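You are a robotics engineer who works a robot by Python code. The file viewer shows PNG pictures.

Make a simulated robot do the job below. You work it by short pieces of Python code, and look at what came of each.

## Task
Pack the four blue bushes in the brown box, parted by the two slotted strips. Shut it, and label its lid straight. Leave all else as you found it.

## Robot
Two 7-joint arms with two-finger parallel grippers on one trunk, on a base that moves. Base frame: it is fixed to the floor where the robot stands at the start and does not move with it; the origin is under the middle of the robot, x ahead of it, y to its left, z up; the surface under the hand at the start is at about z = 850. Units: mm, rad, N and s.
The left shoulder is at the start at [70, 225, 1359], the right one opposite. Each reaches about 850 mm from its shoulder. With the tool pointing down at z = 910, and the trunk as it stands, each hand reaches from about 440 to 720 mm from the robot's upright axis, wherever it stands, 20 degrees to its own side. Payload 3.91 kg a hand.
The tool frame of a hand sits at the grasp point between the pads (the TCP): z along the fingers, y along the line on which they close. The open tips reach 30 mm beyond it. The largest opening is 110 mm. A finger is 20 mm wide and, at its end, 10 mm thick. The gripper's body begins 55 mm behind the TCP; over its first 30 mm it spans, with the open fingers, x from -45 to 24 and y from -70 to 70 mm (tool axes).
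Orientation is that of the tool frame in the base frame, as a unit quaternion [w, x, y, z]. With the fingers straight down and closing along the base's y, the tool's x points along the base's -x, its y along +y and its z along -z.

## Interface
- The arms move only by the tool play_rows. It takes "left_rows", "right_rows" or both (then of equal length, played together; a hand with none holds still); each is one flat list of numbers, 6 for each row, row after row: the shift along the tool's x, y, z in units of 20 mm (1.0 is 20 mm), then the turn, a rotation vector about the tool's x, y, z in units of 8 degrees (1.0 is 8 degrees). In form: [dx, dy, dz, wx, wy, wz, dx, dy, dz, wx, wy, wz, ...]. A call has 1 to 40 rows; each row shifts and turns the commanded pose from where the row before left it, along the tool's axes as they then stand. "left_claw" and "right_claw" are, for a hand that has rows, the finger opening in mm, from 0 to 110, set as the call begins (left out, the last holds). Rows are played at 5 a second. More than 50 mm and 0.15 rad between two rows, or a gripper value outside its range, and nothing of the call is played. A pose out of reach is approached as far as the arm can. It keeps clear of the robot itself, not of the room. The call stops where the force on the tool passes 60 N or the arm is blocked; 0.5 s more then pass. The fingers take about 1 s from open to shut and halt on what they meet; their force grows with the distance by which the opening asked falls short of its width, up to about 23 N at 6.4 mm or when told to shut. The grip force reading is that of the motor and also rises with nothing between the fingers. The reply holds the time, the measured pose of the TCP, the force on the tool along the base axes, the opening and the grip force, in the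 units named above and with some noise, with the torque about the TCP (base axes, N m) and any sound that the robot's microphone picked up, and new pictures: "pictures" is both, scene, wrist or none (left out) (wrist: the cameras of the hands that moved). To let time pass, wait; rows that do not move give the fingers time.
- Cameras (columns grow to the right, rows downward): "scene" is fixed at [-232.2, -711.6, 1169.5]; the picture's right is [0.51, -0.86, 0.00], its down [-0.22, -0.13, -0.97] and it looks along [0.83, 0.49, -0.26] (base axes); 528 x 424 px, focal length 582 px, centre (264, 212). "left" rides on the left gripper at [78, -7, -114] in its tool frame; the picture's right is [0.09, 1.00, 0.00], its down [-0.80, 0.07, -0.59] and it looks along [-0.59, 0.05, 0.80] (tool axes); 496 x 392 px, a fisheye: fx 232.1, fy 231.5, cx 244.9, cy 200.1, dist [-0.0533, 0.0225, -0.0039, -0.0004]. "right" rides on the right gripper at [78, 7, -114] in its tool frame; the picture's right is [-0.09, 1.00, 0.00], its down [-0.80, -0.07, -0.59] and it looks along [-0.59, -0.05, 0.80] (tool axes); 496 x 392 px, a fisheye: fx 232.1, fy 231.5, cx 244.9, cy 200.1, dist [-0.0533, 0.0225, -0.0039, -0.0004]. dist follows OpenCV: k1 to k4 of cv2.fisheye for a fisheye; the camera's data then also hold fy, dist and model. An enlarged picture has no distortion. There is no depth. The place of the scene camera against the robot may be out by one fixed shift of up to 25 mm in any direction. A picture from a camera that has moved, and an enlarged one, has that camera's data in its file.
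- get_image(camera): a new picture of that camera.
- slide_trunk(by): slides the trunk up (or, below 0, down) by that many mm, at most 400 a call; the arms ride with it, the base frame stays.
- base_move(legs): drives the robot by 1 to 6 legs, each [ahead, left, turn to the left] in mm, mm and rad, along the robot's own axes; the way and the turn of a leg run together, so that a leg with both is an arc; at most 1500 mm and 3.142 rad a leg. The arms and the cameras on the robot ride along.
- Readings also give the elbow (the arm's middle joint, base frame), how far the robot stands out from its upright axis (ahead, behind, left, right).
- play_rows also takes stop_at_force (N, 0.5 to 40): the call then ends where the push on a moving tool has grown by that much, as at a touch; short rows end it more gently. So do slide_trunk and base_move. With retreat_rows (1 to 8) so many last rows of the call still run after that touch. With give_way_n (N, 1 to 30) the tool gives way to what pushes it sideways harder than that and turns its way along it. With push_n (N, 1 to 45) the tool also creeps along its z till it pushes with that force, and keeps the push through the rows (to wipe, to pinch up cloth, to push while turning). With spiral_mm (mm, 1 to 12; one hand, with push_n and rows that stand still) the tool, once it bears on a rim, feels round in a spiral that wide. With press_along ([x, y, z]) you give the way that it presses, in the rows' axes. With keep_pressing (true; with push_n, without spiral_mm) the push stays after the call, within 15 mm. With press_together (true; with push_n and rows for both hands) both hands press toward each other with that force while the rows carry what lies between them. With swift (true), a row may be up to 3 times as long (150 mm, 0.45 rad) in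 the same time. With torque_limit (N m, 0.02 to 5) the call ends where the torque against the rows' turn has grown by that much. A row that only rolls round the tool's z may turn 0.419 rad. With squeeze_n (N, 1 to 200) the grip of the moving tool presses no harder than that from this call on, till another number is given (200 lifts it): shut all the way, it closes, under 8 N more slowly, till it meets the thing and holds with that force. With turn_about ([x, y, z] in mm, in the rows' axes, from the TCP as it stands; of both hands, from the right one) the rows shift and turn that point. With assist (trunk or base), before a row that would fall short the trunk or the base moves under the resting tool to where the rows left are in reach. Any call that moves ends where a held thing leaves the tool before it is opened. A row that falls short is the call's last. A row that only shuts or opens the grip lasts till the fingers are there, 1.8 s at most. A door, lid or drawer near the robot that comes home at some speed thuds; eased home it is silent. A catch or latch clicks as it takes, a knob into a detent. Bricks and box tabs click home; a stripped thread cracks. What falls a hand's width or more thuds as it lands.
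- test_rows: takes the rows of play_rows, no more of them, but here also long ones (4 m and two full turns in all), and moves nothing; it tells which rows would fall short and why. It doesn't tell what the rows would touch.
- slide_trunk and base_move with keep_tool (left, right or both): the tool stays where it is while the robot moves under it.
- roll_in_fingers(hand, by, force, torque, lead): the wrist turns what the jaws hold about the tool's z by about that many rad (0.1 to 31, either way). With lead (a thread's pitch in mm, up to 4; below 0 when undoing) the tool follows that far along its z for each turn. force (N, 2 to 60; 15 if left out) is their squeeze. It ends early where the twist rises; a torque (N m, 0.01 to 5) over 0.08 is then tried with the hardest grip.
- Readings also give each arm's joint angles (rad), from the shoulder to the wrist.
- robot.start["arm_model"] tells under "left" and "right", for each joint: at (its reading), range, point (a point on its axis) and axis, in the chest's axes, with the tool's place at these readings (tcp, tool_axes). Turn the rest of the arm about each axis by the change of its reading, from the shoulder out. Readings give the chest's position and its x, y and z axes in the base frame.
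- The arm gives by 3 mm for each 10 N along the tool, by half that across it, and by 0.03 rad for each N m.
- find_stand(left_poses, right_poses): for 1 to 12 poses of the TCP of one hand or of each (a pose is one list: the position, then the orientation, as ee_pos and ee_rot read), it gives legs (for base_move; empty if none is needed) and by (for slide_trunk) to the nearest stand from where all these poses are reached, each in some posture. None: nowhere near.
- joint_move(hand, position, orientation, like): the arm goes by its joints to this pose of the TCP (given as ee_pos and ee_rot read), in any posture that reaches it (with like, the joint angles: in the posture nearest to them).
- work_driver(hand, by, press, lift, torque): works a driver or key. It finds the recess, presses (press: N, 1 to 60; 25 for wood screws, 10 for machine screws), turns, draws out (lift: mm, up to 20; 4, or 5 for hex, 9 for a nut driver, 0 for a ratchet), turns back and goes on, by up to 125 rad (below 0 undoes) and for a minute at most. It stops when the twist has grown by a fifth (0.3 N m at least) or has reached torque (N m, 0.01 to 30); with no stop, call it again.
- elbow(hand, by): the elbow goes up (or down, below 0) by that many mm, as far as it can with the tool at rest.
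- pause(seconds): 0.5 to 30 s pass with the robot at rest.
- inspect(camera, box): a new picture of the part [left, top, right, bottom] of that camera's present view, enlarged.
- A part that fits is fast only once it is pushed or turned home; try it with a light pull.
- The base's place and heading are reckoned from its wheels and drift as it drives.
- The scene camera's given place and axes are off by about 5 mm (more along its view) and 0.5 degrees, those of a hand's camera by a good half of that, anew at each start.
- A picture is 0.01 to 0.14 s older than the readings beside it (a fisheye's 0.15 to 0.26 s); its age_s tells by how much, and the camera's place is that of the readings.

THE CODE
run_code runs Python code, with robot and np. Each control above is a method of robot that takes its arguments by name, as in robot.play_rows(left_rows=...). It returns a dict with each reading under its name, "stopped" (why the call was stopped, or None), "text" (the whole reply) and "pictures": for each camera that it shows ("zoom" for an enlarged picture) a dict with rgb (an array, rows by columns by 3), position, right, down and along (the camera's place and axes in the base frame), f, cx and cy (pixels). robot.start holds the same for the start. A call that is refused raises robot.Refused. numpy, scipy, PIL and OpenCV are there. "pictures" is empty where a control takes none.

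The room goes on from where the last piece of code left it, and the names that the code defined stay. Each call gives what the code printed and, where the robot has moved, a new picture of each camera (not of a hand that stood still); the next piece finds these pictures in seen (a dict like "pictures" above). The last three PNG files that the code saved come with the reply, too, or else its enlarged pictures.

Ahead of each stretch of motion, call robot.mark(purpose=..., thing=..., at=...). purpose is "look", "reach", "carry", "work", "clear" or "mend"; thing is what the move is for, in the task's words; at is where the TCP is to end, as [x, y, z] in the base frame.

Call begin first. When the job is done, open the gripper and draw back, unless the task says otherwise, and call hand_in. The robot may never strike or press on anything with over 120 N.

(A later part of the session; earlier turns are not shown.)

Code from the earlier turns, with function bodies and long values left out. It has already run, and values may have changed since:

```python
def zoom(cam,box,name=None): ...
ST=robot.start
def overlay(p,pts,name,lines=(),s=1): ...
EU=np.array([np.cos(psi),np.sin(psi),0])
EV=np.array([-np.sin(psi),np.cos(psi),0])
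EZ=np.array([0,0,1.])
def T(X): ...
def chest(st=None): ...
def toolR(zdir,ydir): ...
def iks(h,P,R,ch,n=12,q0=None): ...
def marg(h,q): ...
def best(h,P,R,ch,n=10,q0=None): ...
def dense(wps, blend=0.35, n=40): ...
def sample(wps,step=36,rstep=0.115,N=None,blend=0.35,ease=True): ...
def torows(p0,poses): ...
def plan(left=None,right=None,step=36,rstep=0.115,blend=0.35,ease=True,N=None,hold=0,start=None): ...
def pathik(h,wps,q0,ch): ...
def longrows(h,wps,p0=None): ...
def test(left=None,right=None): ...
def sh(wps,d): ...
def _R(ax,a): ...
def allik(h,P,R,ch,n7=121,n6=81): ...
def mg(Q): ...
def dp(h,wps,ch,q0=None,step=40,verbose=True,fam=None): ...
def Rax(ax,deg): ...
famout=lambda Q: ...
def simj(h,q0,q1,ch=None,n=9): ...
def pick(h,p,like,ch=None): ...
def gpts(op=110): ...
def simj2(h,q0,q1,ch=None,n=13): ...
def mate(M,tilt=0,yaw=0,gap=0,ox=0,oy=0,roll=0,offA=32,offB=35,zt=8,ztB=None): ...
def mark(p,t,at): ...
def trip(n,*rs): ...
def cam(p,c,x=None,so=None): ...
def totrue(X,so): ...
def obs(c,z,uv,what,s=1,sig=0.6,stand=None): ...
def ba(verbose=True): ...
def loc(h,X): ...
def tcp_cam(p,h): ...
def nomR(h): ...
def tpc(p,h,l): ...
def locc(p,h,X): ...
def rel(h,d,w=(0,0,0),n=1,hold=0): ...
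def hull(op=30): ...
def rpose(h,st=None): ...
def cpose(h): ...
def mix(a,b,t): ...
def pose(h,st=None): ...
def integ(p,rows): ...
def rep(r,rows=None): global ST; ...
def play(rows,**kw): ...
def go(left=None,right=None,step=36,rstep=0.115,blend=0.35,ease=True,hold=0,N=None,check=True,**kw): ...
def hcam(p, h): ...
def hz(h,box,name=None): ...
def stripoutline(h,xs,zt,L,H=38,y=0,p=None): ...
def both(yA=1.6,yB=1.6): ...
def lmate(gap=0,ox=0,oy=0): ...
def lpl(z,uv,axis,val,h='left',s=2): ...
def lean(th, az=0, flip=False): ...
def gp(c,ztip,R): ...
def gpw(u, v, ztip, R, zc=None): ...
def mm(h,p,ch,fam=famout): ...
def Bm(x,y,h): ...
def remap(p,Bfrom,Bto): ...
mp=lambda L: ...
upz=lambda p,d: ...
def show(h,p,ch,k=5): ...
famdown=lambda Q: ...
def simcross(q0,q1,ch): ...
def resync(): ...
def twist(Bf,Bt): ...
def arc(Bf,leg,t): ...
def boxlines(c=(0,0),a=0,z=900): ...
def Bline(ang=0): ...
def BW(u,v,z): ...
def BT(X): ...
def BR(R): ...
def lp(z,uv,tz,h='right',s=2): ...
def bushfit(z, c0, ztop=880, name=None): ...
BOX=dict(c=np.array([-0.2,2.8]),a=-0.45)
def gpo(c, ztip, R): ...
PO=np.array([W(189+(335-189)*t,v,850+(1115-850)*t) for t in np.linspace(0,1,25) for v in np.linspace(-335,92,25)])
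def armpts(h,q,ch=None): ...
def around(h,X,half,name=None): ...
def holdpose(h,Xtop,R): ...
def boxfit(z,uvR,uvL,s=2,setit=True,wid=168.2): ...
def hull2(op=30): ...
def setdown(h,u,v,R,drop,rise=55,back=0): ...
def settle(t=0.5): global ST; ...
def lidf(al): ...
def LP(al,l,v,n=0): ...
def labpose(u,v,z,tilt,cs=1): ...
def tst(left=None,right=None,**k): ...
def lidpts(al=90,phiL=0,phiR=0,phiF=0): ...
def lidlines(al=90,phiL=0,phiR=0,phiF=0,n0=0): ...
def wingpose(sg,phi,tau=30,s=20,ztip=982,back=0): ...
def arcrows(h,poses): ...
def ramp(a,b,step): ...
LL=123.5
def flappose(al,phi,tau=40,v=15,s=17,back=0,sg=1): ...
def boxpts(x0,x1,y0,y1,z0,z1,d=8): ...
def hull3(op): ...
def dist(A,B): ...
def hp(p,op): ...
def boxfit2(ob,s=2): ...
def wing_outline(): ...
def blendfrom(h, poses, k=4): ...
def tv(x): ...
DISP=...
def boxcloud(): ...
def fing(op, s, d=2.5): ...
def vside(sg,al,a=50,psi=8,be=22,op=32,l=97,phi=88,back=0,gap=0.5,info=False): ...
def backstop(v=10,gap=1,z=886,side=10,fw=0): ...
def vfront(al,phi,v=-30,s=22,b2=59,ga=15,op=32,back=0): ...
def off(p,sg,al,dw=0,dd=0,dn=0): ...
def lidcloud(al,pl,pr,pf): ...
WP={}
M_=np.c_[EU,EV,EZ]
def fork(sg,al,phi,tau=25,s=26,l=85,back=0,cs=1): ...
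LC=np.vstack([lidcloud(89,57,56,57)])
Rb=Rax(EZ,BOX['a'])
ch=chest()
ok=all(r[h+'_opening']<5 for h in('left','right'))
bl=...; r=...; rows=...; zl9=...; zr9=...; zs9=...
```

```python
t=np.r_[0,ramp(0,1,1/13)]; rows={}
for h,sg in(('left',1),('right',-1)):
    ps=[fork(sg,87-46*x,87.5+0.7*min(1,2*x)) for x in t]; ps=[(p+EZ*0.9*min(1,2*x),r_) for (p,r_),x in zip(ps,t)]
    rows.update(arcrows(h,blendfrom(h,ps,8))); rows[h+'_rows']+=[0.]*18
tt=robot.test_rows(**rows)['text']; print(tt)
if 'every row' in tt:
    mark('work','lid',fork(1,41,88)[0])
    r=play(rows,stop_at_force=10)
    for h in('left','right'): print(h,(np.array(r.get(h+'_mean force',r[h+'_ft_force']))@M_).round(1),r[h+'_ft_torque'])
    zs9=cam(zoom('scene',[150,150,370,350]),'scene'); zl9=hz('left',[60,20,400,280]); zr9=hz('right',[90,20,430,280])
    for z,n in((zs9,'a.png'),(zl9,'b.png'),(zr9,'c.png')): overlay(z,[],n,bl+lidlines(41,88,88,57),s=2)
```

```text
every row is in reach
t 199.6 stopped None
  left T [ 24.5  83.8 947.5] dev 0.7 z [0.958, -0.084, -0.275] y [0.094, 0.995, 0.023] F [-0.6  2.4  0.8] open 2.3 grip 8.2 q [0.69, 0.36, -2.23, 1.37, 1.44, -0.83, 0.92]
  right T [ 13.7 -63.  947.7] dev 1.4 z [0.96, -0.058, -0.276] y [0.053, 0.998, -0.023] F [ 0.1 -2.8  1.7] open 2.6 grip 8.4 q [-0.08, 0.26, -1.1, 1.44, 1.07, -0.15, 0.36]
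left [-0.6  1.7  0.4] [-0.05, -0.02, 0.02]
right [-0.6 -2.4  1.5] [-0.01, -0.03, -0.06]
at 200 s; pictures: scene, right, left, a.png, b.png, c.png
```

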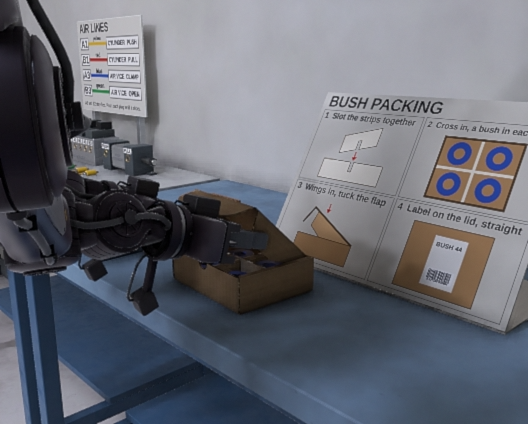

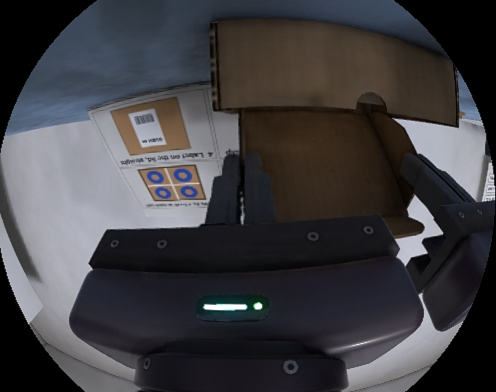

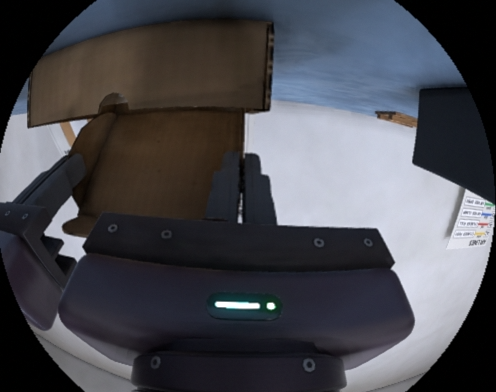

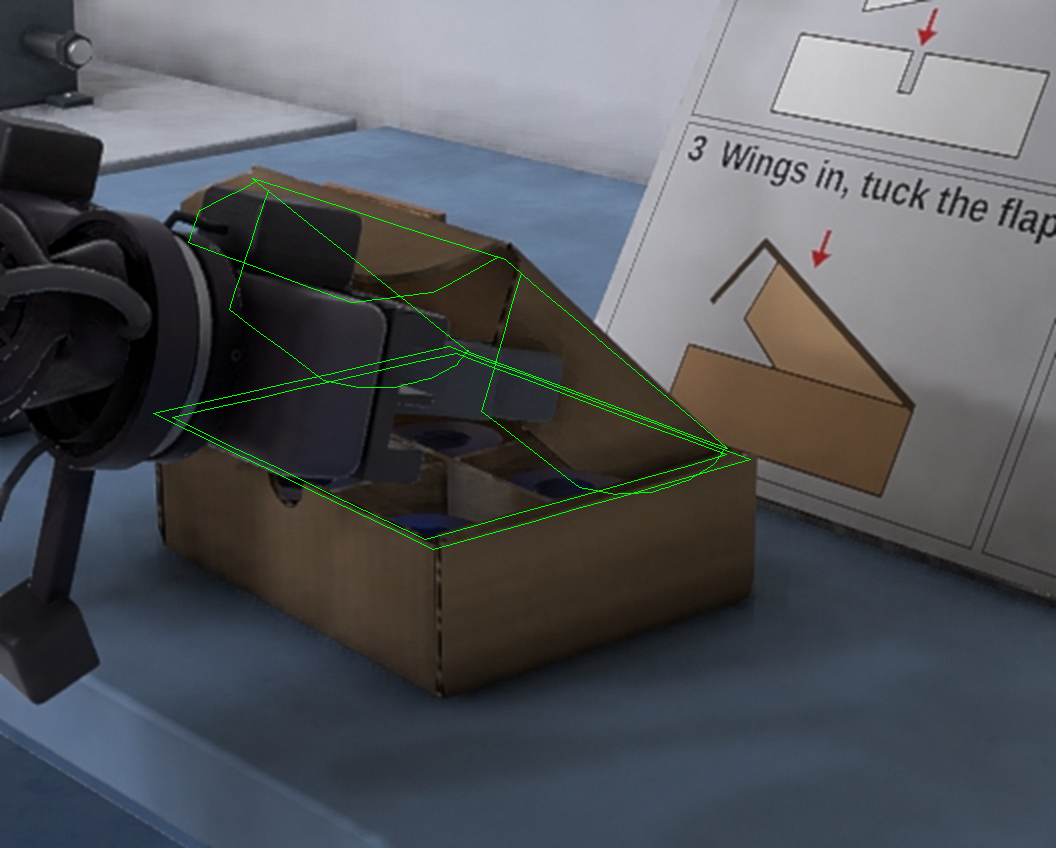

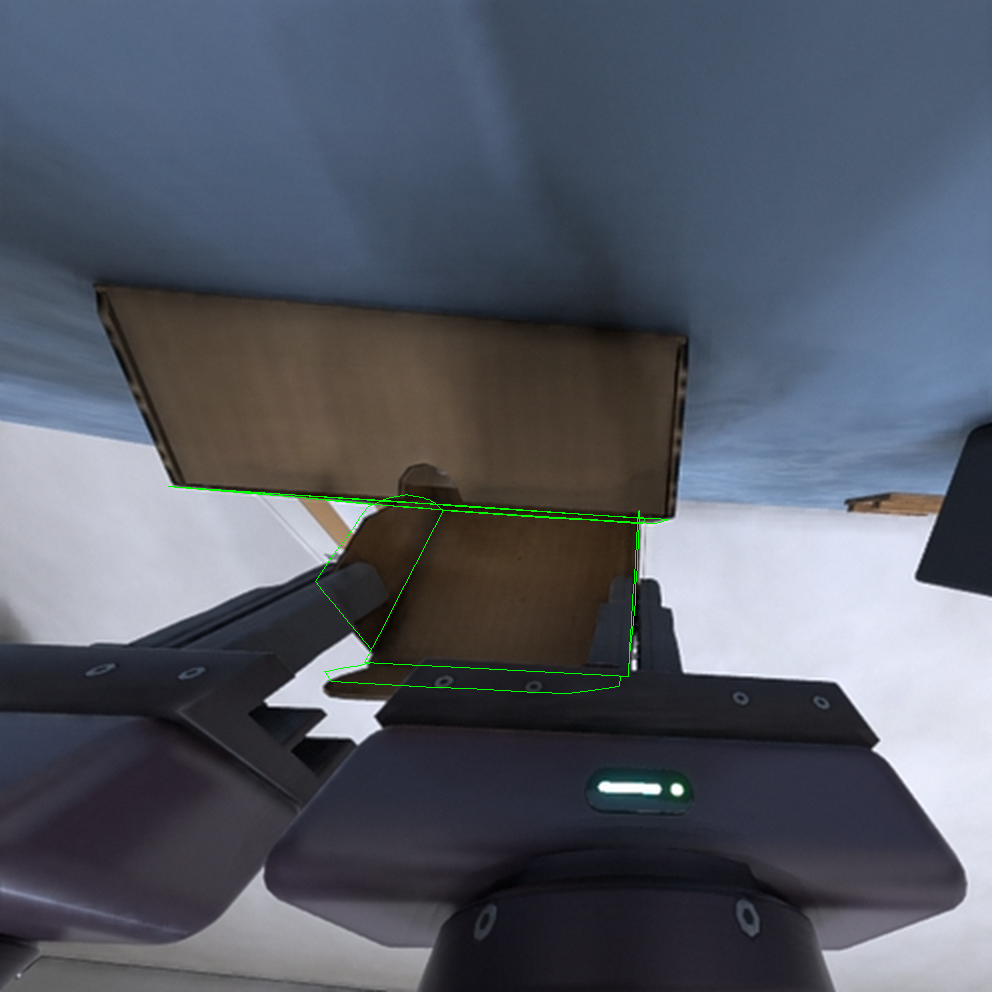

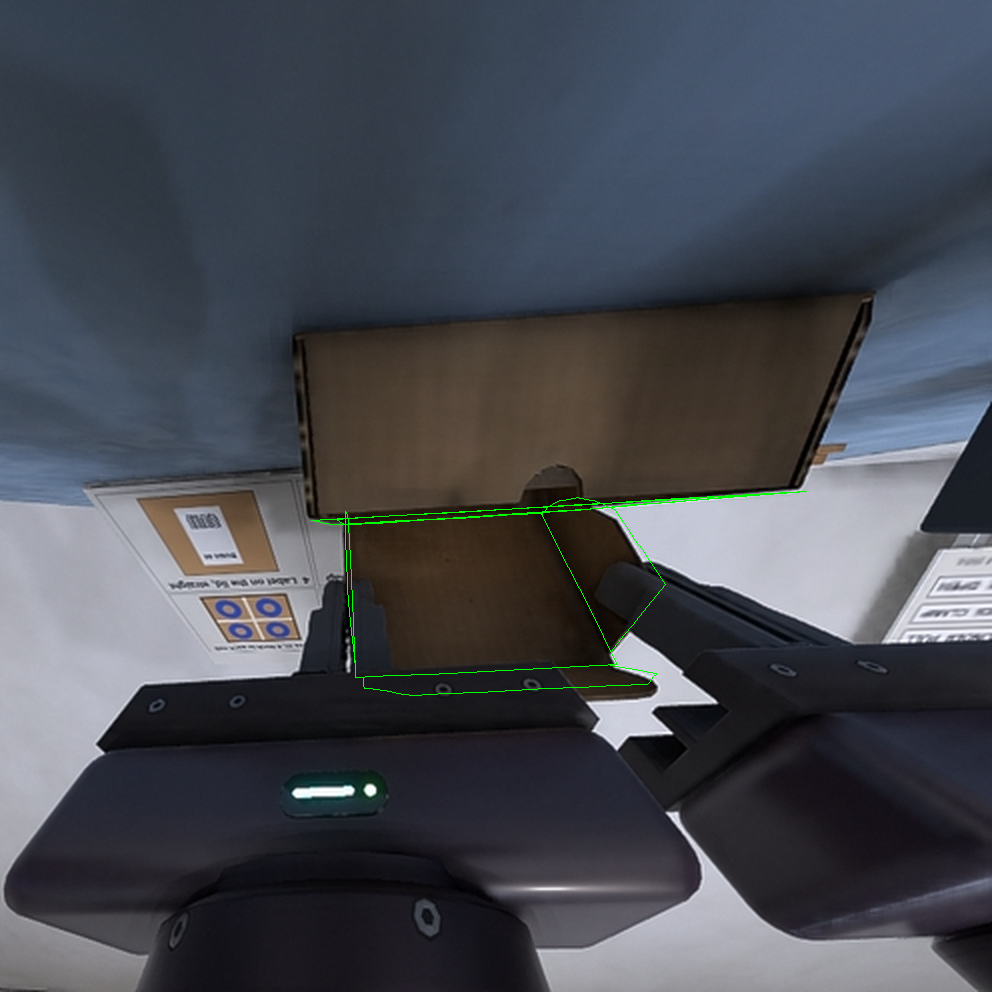

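```python
zsa=cam(zoom('scene',[215,185,325,285]),'scene')
overlay(zsa,[],'a.png',[],s=2); overlay(zsa,[],'b.png',bl+lidlines(42.3,88,88,54),s=2)
def vfront(al,phi,v=-25,s=22,b2=60,ga=20,op=32,back=0):
    d,o=lidf(al); Rb=Rax(EZ,BOX['a']); f=Rb@(np.cos(np.radians(phi))*d-np.sin(np.radians(phi))*o); nf=Rb@(np.sin(np.radians(phi))*d+np.cos(np.radians(phi))*o)
    B,G=np.radians([b2,ga]); c=Rb@(np.sin(B)*EU+np.cos(B)*EZ); z0=Rb@(np.cos(B)*EU-np.sin(B)*EZ); w=Rb@EV
    z=z0*np.cos(G)+w*np.sin(G); x=-w*np.cos(G)+z0*np.sin(G)
    K=LP(al,LL,v)+f*s+nf*1.5
    return (K+c*op/2-10*x-z*(30+back),np.column_stack([x,np.cross(z,x),z]))
Rb=Rax(EZ,BOX['a']); LC=lidcloud(42.3,88,88,54); BC=boxcloud(); HL=hp(pose('left'),3)
P,R=pose('right'); p1=(P-R[:,2]*36-Rb@EV*6,R)
g=vfront(42.3,54,back=5); pre=vfront(42.3,54,back=32,v=-40)
via=mix(p1,pre,0.45); via=(via[0]+Rb@(-EV*42-EU*14+EZ*8),via[1])
WP['right']=[p1,via,pre,g]
S_=sample([pose('right')]+WP['right'],22,0.115)
for n,X in(('lid',LC),('box',BC),('left',HL)): print(n,[int(dist(hp(p,32),X)) for p in S_])
print([int(hp(p,32)[:,2].min()) for p in S_])
test(right=WP['right']+[vfront(30,80),vfront(21,102),vfront(14,101)])
dp('right',[pose('right')]+WP['right']+[vfront(30,80),vfront(21,102),vfront(14,101)],chest(),q0=ST['right_joint angles']);
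```

```text
lid [12, 12, 11, 8, 5, 4, 7, 11, 14, 16, 17, 17, 17, 18, 19, 21, 17, 7, 2]
box [31, 36, 41, 46, 50, 55, 60, 65, 70, 74, 78, 81, 85, 89, 93, 96, 93, 84, 79]
left [12, 16, 22, 29, 36, 44, 53, 60, 65, 68, 68, 63, 58, 54, 51, 47, 39, 33, 31]
[880, 884, 894, 905, 916, 929, 942, 955, 969, 974, 978, 981, 985, 989, 993, 997, 994, 985, 980]
every row is in reach
    right margin 0.38 [-0.29, 0.11, -0.74, 1.5, 0.79, 0.05, 0.15] [-0.05, 0.4, -0.71, 1.79, -0.16, -0.87, -0.6] elbow zmin 1141.0
at 200 s; pictures: scene, a.png, b.png
```

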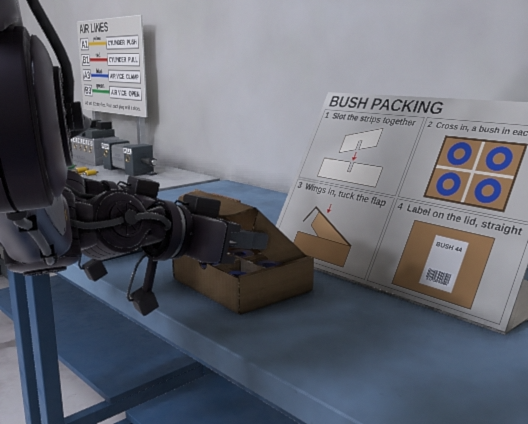

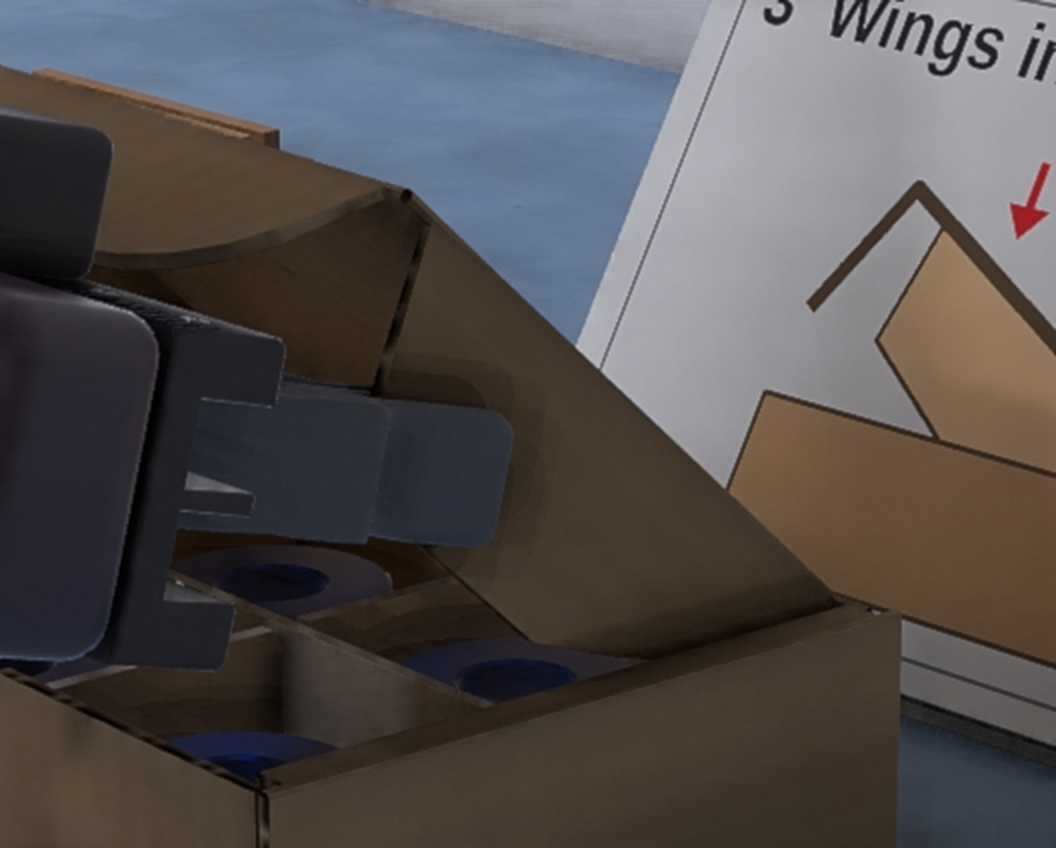

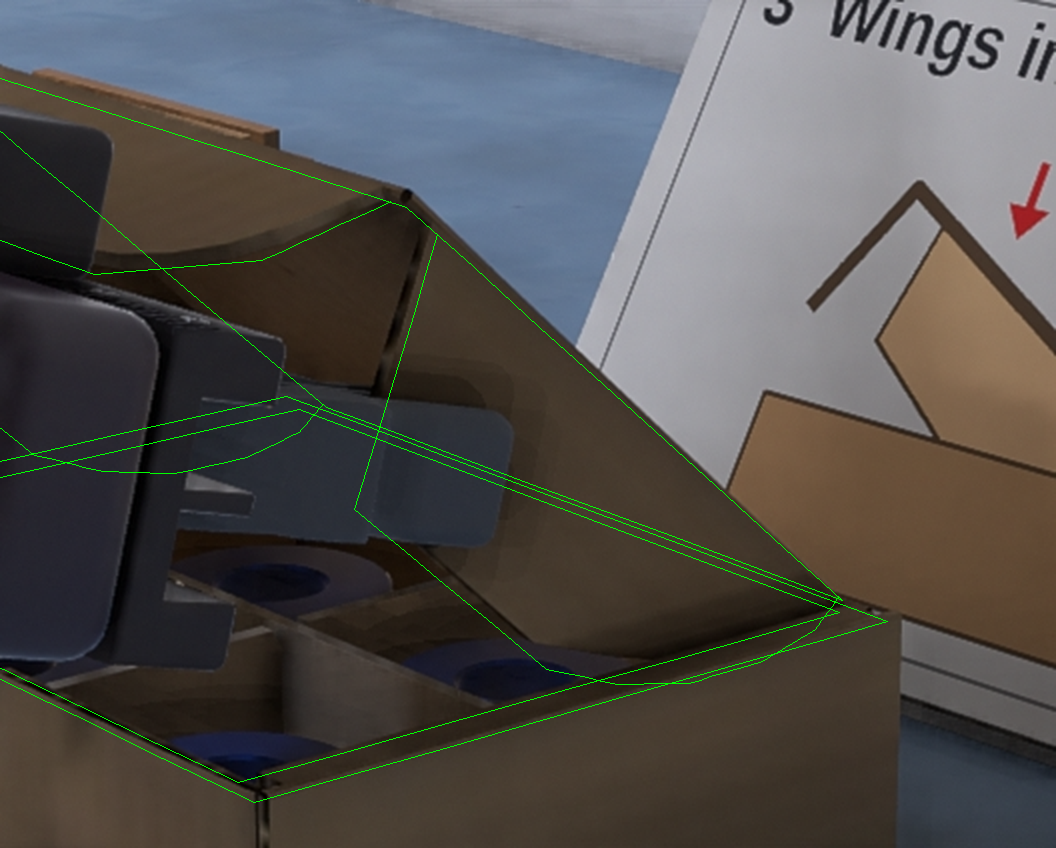

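```python
P,R=pose('right'); p1=(P-R[:,2]*30-Rb@EV*6,R)
p2=mix(p1,pre,0.10); p2=(P-R[:,2]*40-Rb@EV*46,p2[1])
via=mix(p1,pre,0.6); via=(via[0]+Rb@(-EV*36-EU*10+EZ*14),via[1])
WP['right']=[p1,p2,via,pre,vfront(42.5,54,back=5)]
S_=sample([pose('right')]+WP['right'],20,0.115)
cl=[int(dist(hp(p,32),LC)) for p in S_]; print(cl)
if min(cl[:-3])>=8:
    mark('reach','lid flap',WP['right'][-1][0])
    rows=plan(right=WP['right'],step=20,hold=3); rows['right_rows']=[0.]*12+rows['right_rows']
    tt=robot.test_rows(**rows)['text']; print(tt)
    if 'every row' in tt:
        r=play(rows,right_claw=32)
        print((np.array(r['left_mean force'])@M_).round(1) if 'left_mean force' in r else r['left_ft_force'],r['left_ft_torque'])
        zs9=cam(zoom('scene',[150,150,370,350]),'scene'); zl9=hz('left',[60,20,400,280]); zr9=hz('right',[90,20,430,280])
        for z,n in((zs9,'a.png'),(zl9,'b.png'),(zr9,'c.png')): overlay(z,[],n,bl+lidlines(42.5,88,88,54),s=2)
```

```text
[12, 12, 13, 21, 25, 20, 15, 11, 12, 16, 19, 20, 21, 21, 22, 23, 17, 7, 3]
every row is in reach
t 205.5 stopped None
  right T [  10.1  -16.4 1022.2] dev 1.4 z [0.494, 0.307, -0.814] y [-0.864, 0.064, -0.5] F [ 0.1 -0.3 -0.5] open 32.5 grip 0.0 q [0.38, 0.65, -1.01, 1.98, -0.54, -0.96, 0.15]
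[-0.3  0.2  1.8] [0.02, -0.04, -0.02]
at 206 s; pictures: scene, right, a.png, b.png, c.png
```

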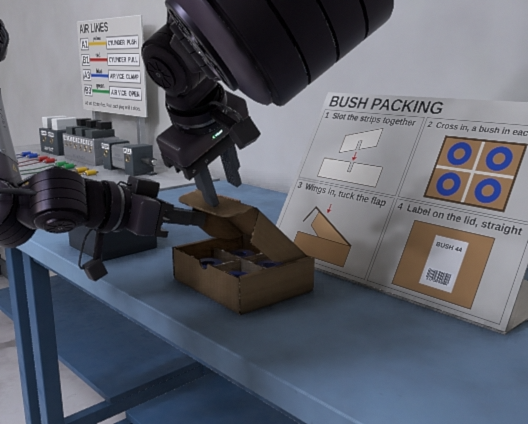

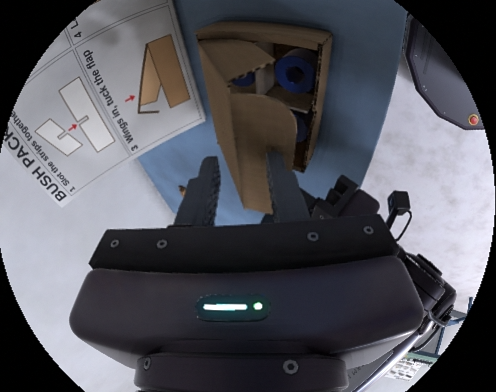

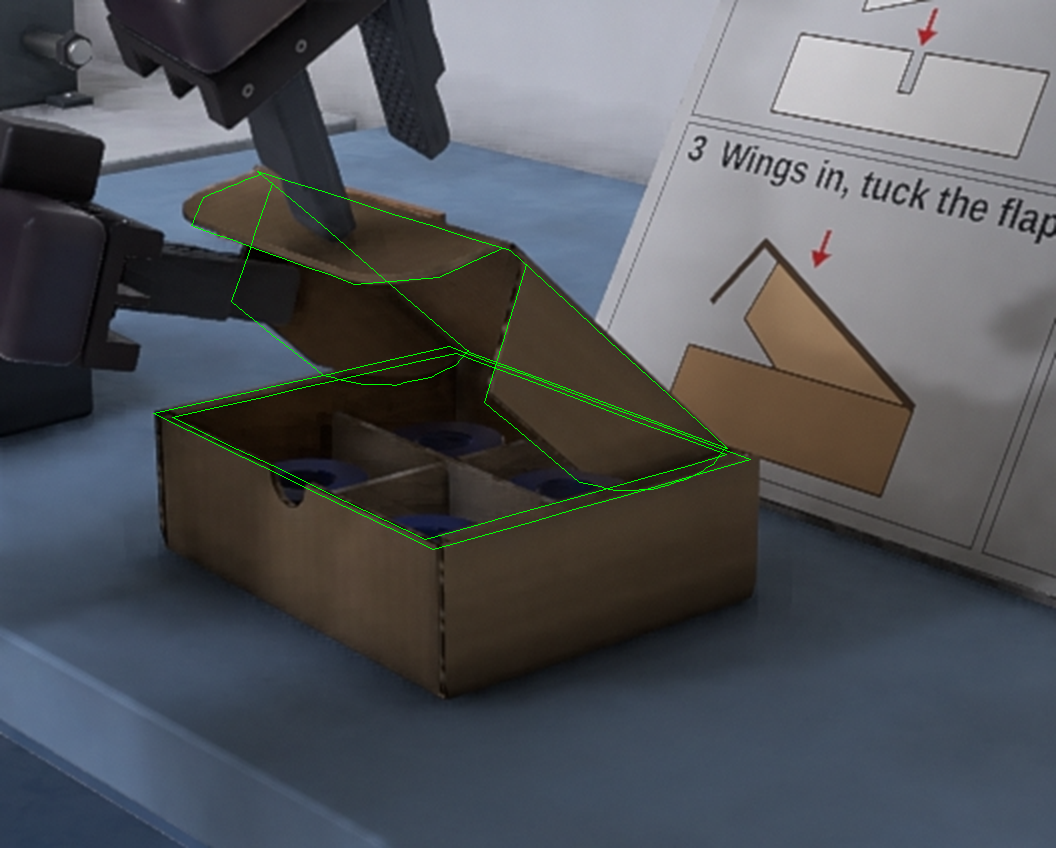

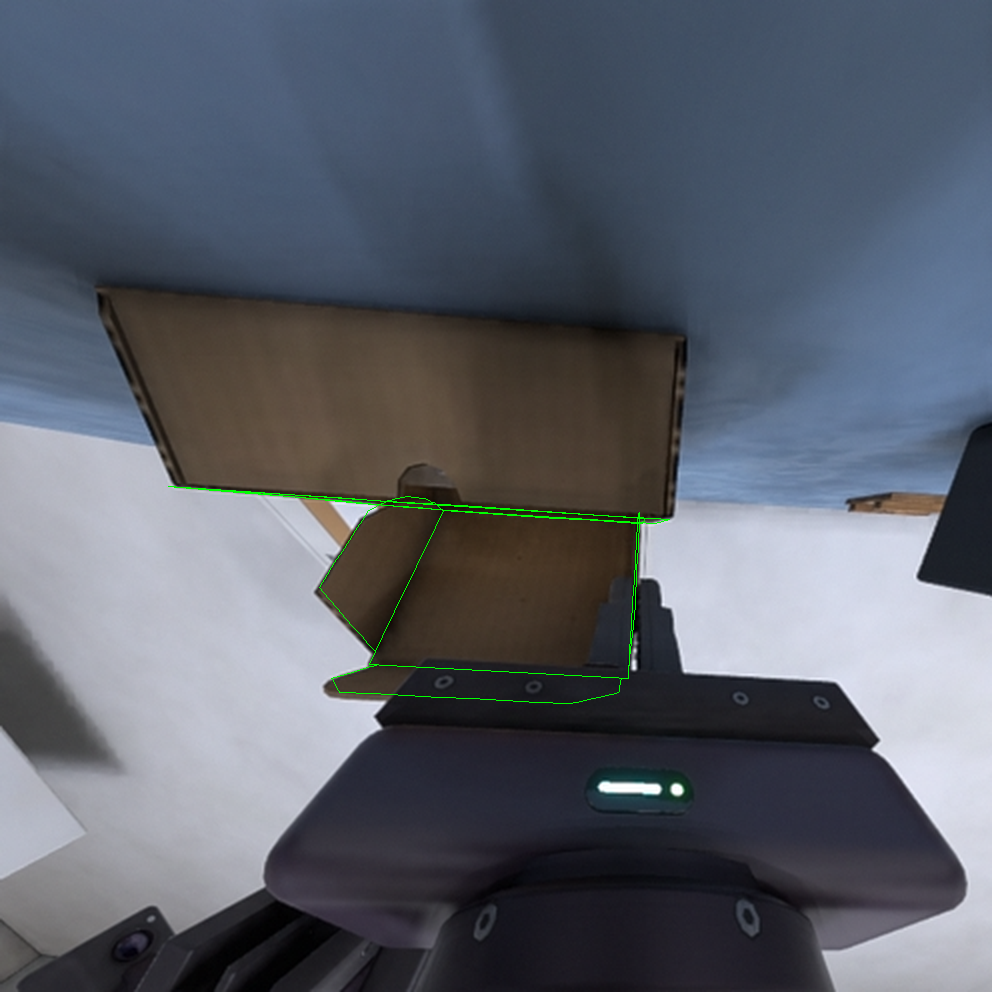

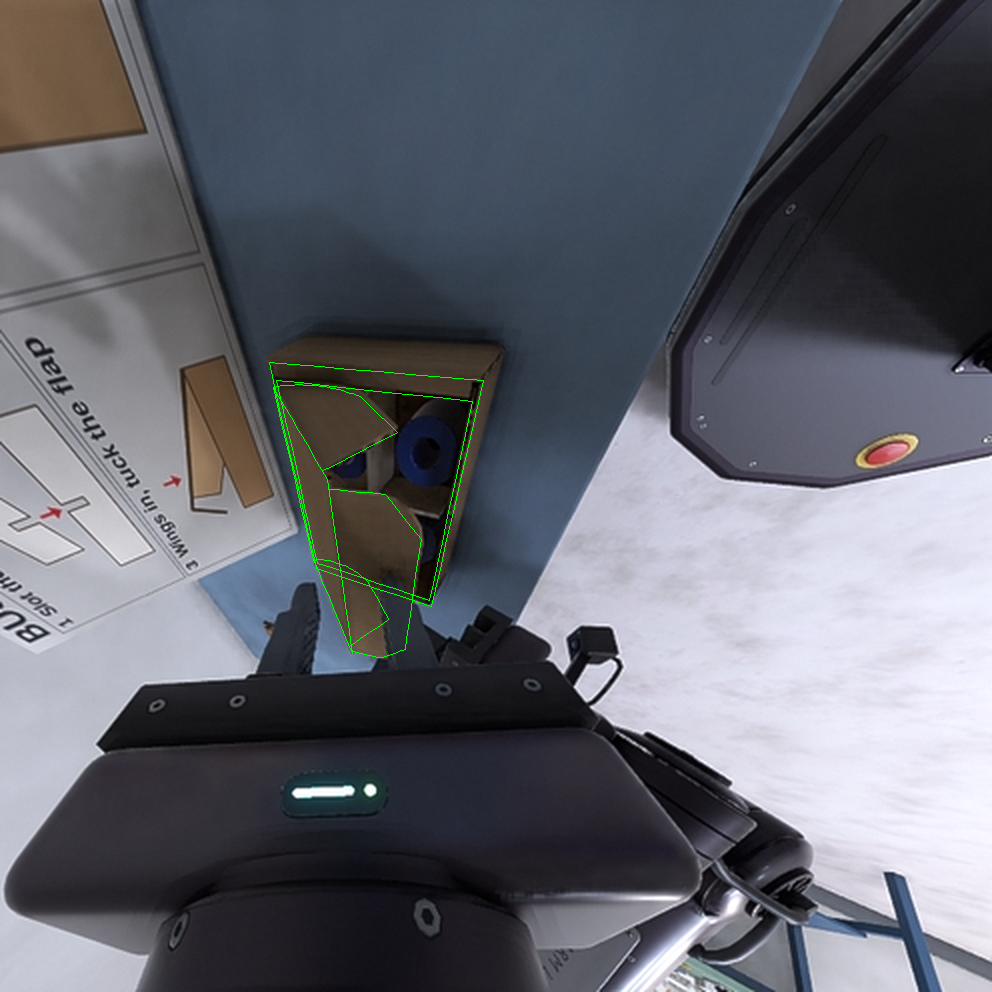

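```python
def backstop(v=-2,gap=0.7,z=882,side=14,fw=3):
    R=BR(Rax(EU,-side)@Rax(EV,-fw)@toolR(-EZ,EV))
    return (BW(131.3+10+gap+(901-z)*np.tan(np.radians(fw)),v,z)-30*R[:,2],R)
LC=lidcloud(43.5,88,88,58); HR=np.vstack([hp(p,32) for p in(pose('right'),vfront(32,78),vfront(21,102),vfront(14,101))])
P,R=pose('left'); g=backstop()
p1=(P-R[:,2]*38+Rb@EV*4-EZ*2,R)
p2=(P-R[:,2]*42+Rb@EV*62,mix(p1,g,0.08)[1])
p3=(BW(52,140,1005),mix(p1,g,0.55)[1])
p4=(BW(146,45,985),mix(p1,g,0.95)[1])
p5=(g[0]+Rb@(EU*9+EV*5)+EZ*28,g[1])
p6=(g[0]+Rb@(EU*5),g[1])
WP['left']=[p1,p2,p3,p4,p5,p6,g]
S_=sample([pose('left')]+WP['left'],26,0.115)
for n,X in(('lid',LC),('box',BC),('right',HR),('disp',DISP),('poster',PO)): print(n,[int(dist(hp(p,70),X)) for p in S_])
print([int(hp(p,70)[:,2].min()) for p in S_])
rows=plan(WP['left'],step=26); print(robot.test_rows(**rows)['text'])
dp('left',[pose('left')]+WP['left'],chest(),q0=ST['left_joint angles']);
```

```text
lid [14, 15, 15, 21, 21, 18, 17, 17, 13, 12, 20, 28, 36, 34, 29, 16, 10, 7, 2]
box [38, 37, 36, 37, 43, 50, 58, 66, 71, 73, 72, 66, 54, 44, 33, 16, 9, 6, 0]
right [14, 16, 37, 61, 73, 77, 79, 80, 78, 73, 67, 54, 53, 60, 64, 45, 26, 19, 19]
disp [80, 78, 62, 43, 44, 52, 55, 59, 65, 76, 93, 110, 126, 140, 152, 157, 161, 159, 157]
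poster [167, 184, 198, 199, 195, 188, 180, 172, 163, 150, 133, 112, 94, 77, 63, 53, 44, 37, 40]
[879, 884, 891, 899, 920, 943, 953, 959, 962, 963, 960, 955, 951, 944, 933, 914, 892, 875, 870]
every row is in reach
    left margin 0.24 [0.49, 0.43, -1.89, 1.4, 1.31, -0.6, 0.78] [1.11, -0.02, -1.72, 0.58, -0.94, 0.05, 2.1] elbow zmin 1154.0
at 206 s; pictures: scene
```

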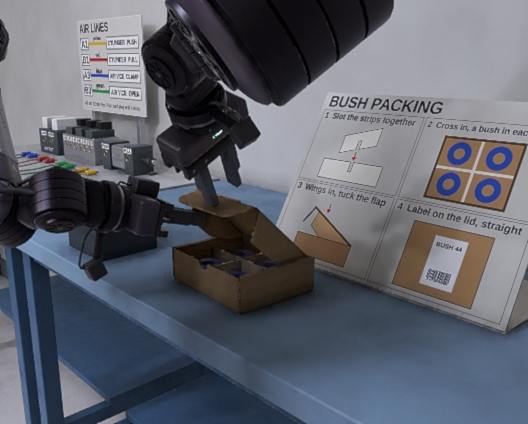

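```python
mark('reach','box (backstop)',WP['left'][-1][0])
rows=plan(WP['left'],step=24,hold=3); rows['left_rows']=[0.]*12+rows['left_rows']
tt=robot.test_rows(**rows)['text']; print(tt)
if 'every row' in tt:
    r=play(rows,left_claw=70)
    for h in('left','right'): print(h,(np.array(r.get(h+'_mean force',r[h+'_ft_force']))@M_).round(1),r[h+'_ft_torque'])
    zs9=cam(zoom('scene',[150,150,370,350]),'scene'); zl9=hz('left',[60,0,400,260]); zr9=hz('right',[160,0,380,220])
    for z,n in((zs9,'a.png'),(zl9,'b.png'),(zr9,'c.png')): overlay(z,[],n,bl+lidlines(43.5,88,88,58),s=2)
```

```text
every row is in reach
t 212.1 stopped None
  left T [141.1   6.7 910.9] dev 1.2 z [0.035, -0.245, -0.969] y [0.073, 0.967, -0.242] F [ 1.2 -0.5  0.2] open 69.6 grip 0.2 q [0.98, 0.01, -1.28, 0.56, -1.03, -0.29, 1.8]
left [0.8 0.3 0.5] [0.03, -0.01, -0.03]
right [-0.2  0.   0.8] [-0.02, 0.0, 0.02]
at 212 s; pictures: scene, left, a.png, b.png, c.png
```

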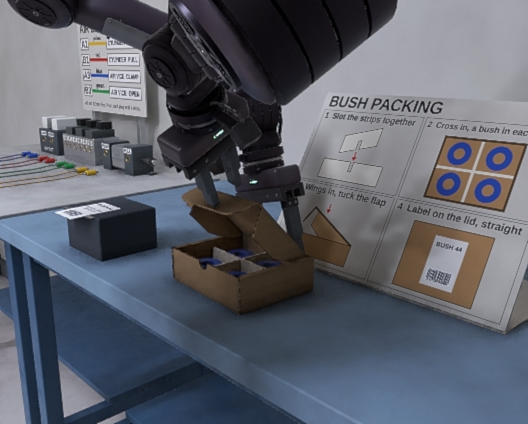

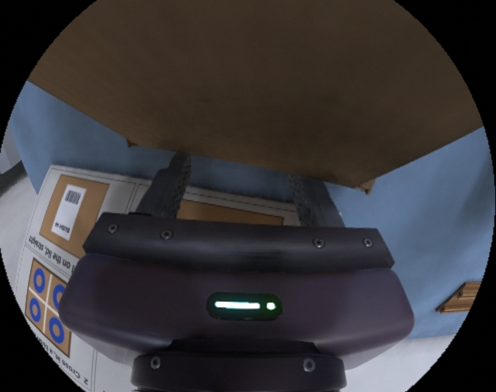

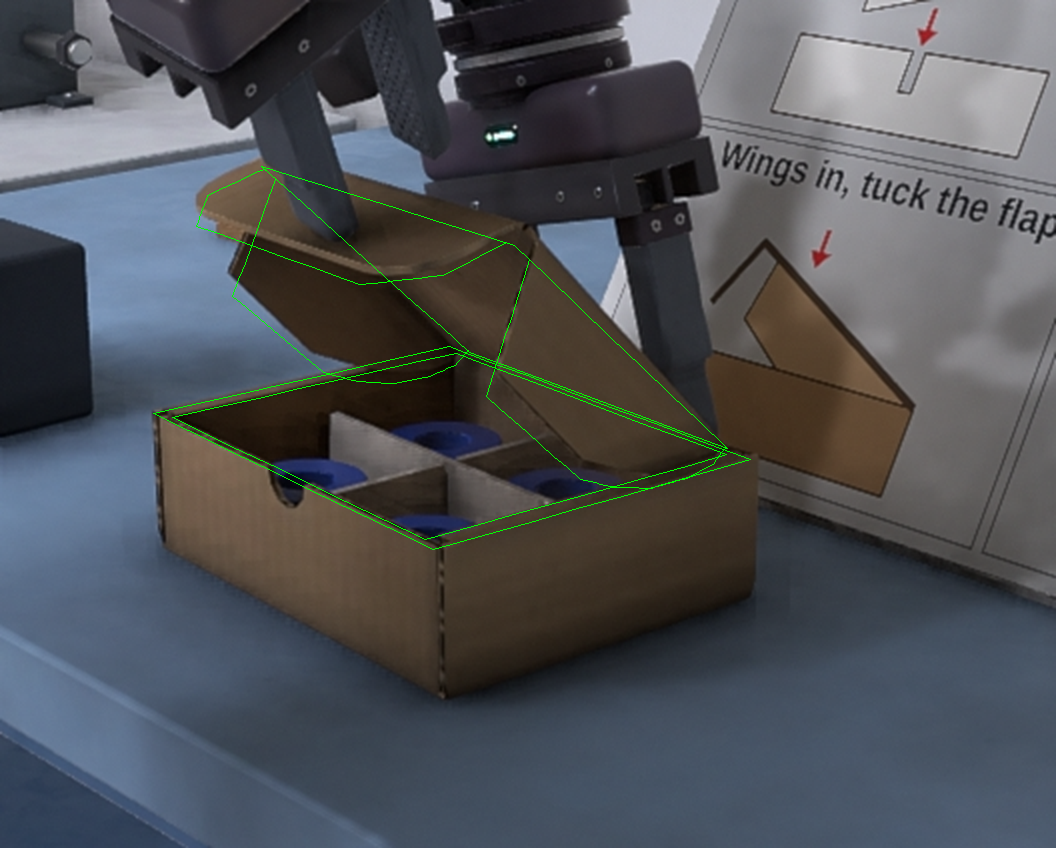

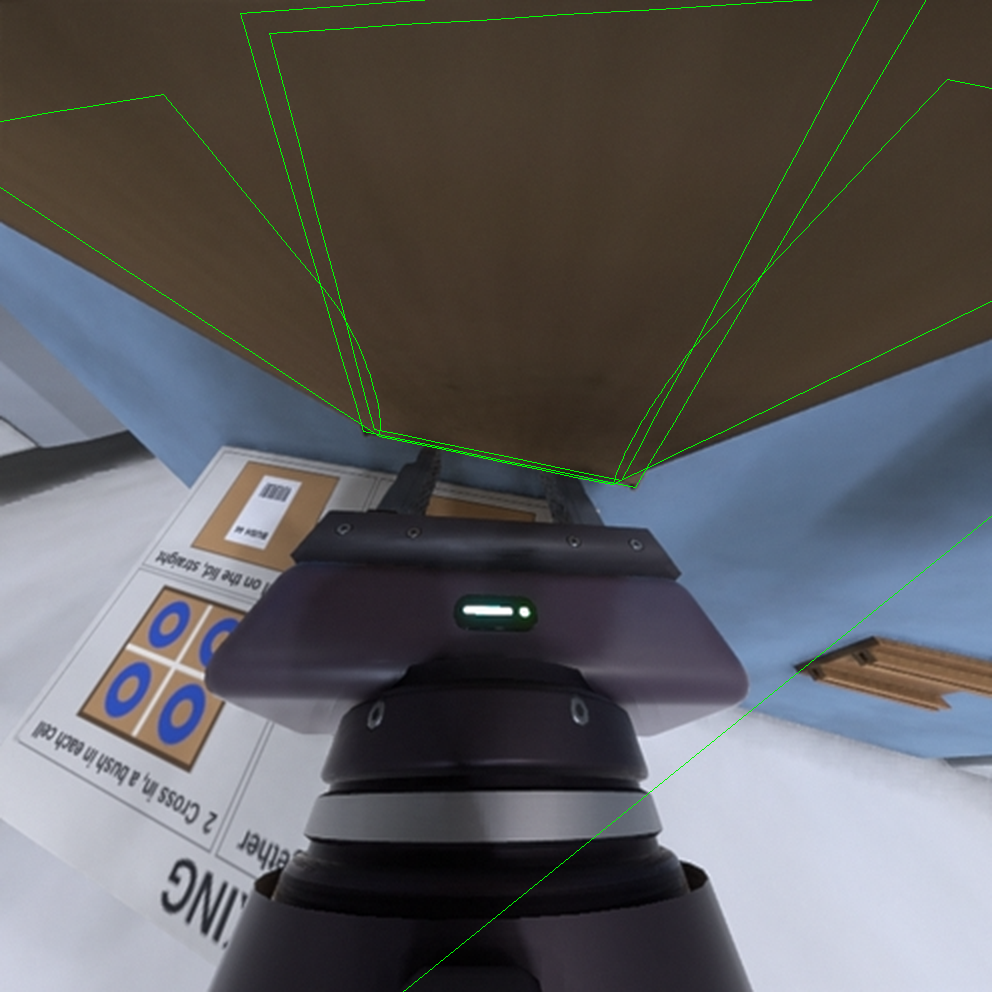

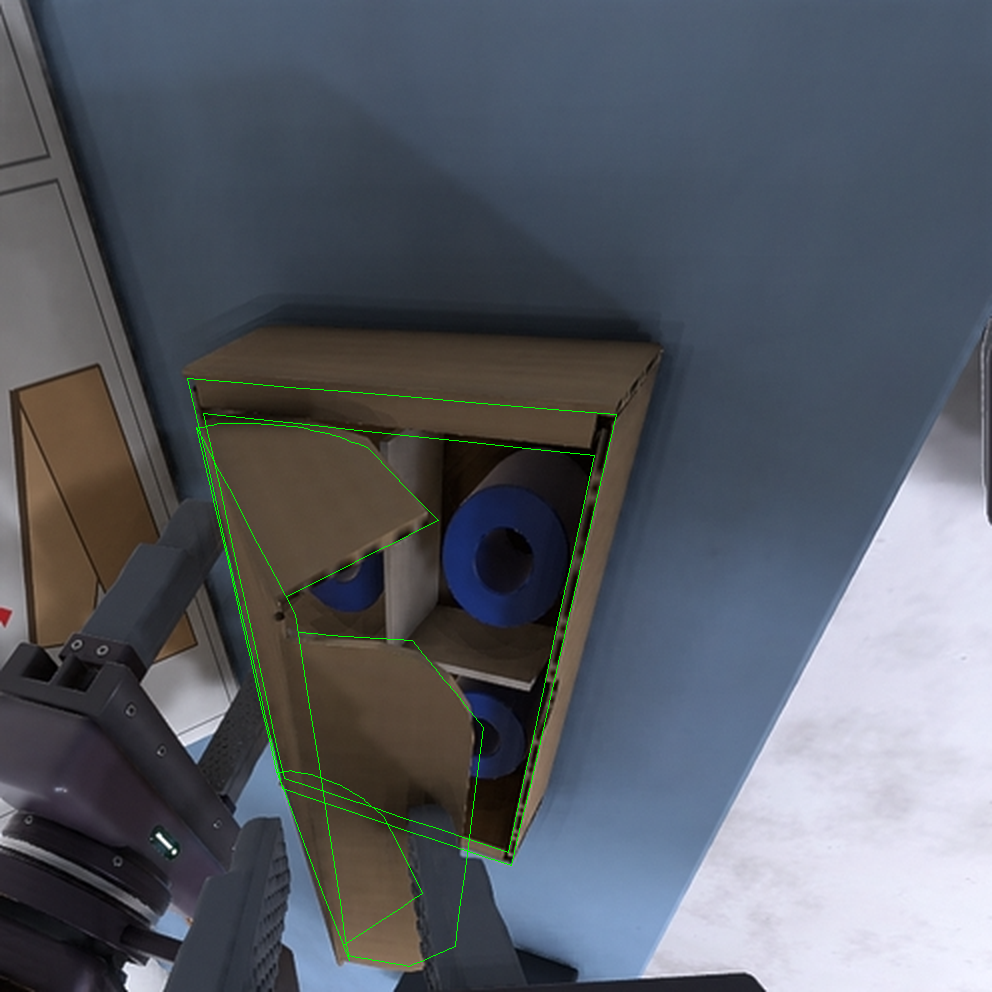

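```python
zsa=cam(zoom('scene',[180,195,270,270]),'scene'); zsb=cam(zoom('scene',[240,195,330,270]),'scene')
overlay(zsa,[],'a.png',[],s=2); overlay(zsa,[],'b.png',bl+lidlines(46,86,86,62),s=2); overlay(zsb,[],'c.png',bl+lidlines(46,86,86,62),s=2)
```

```text
at 212 s; pictures: a.png, b.png, c.png
```

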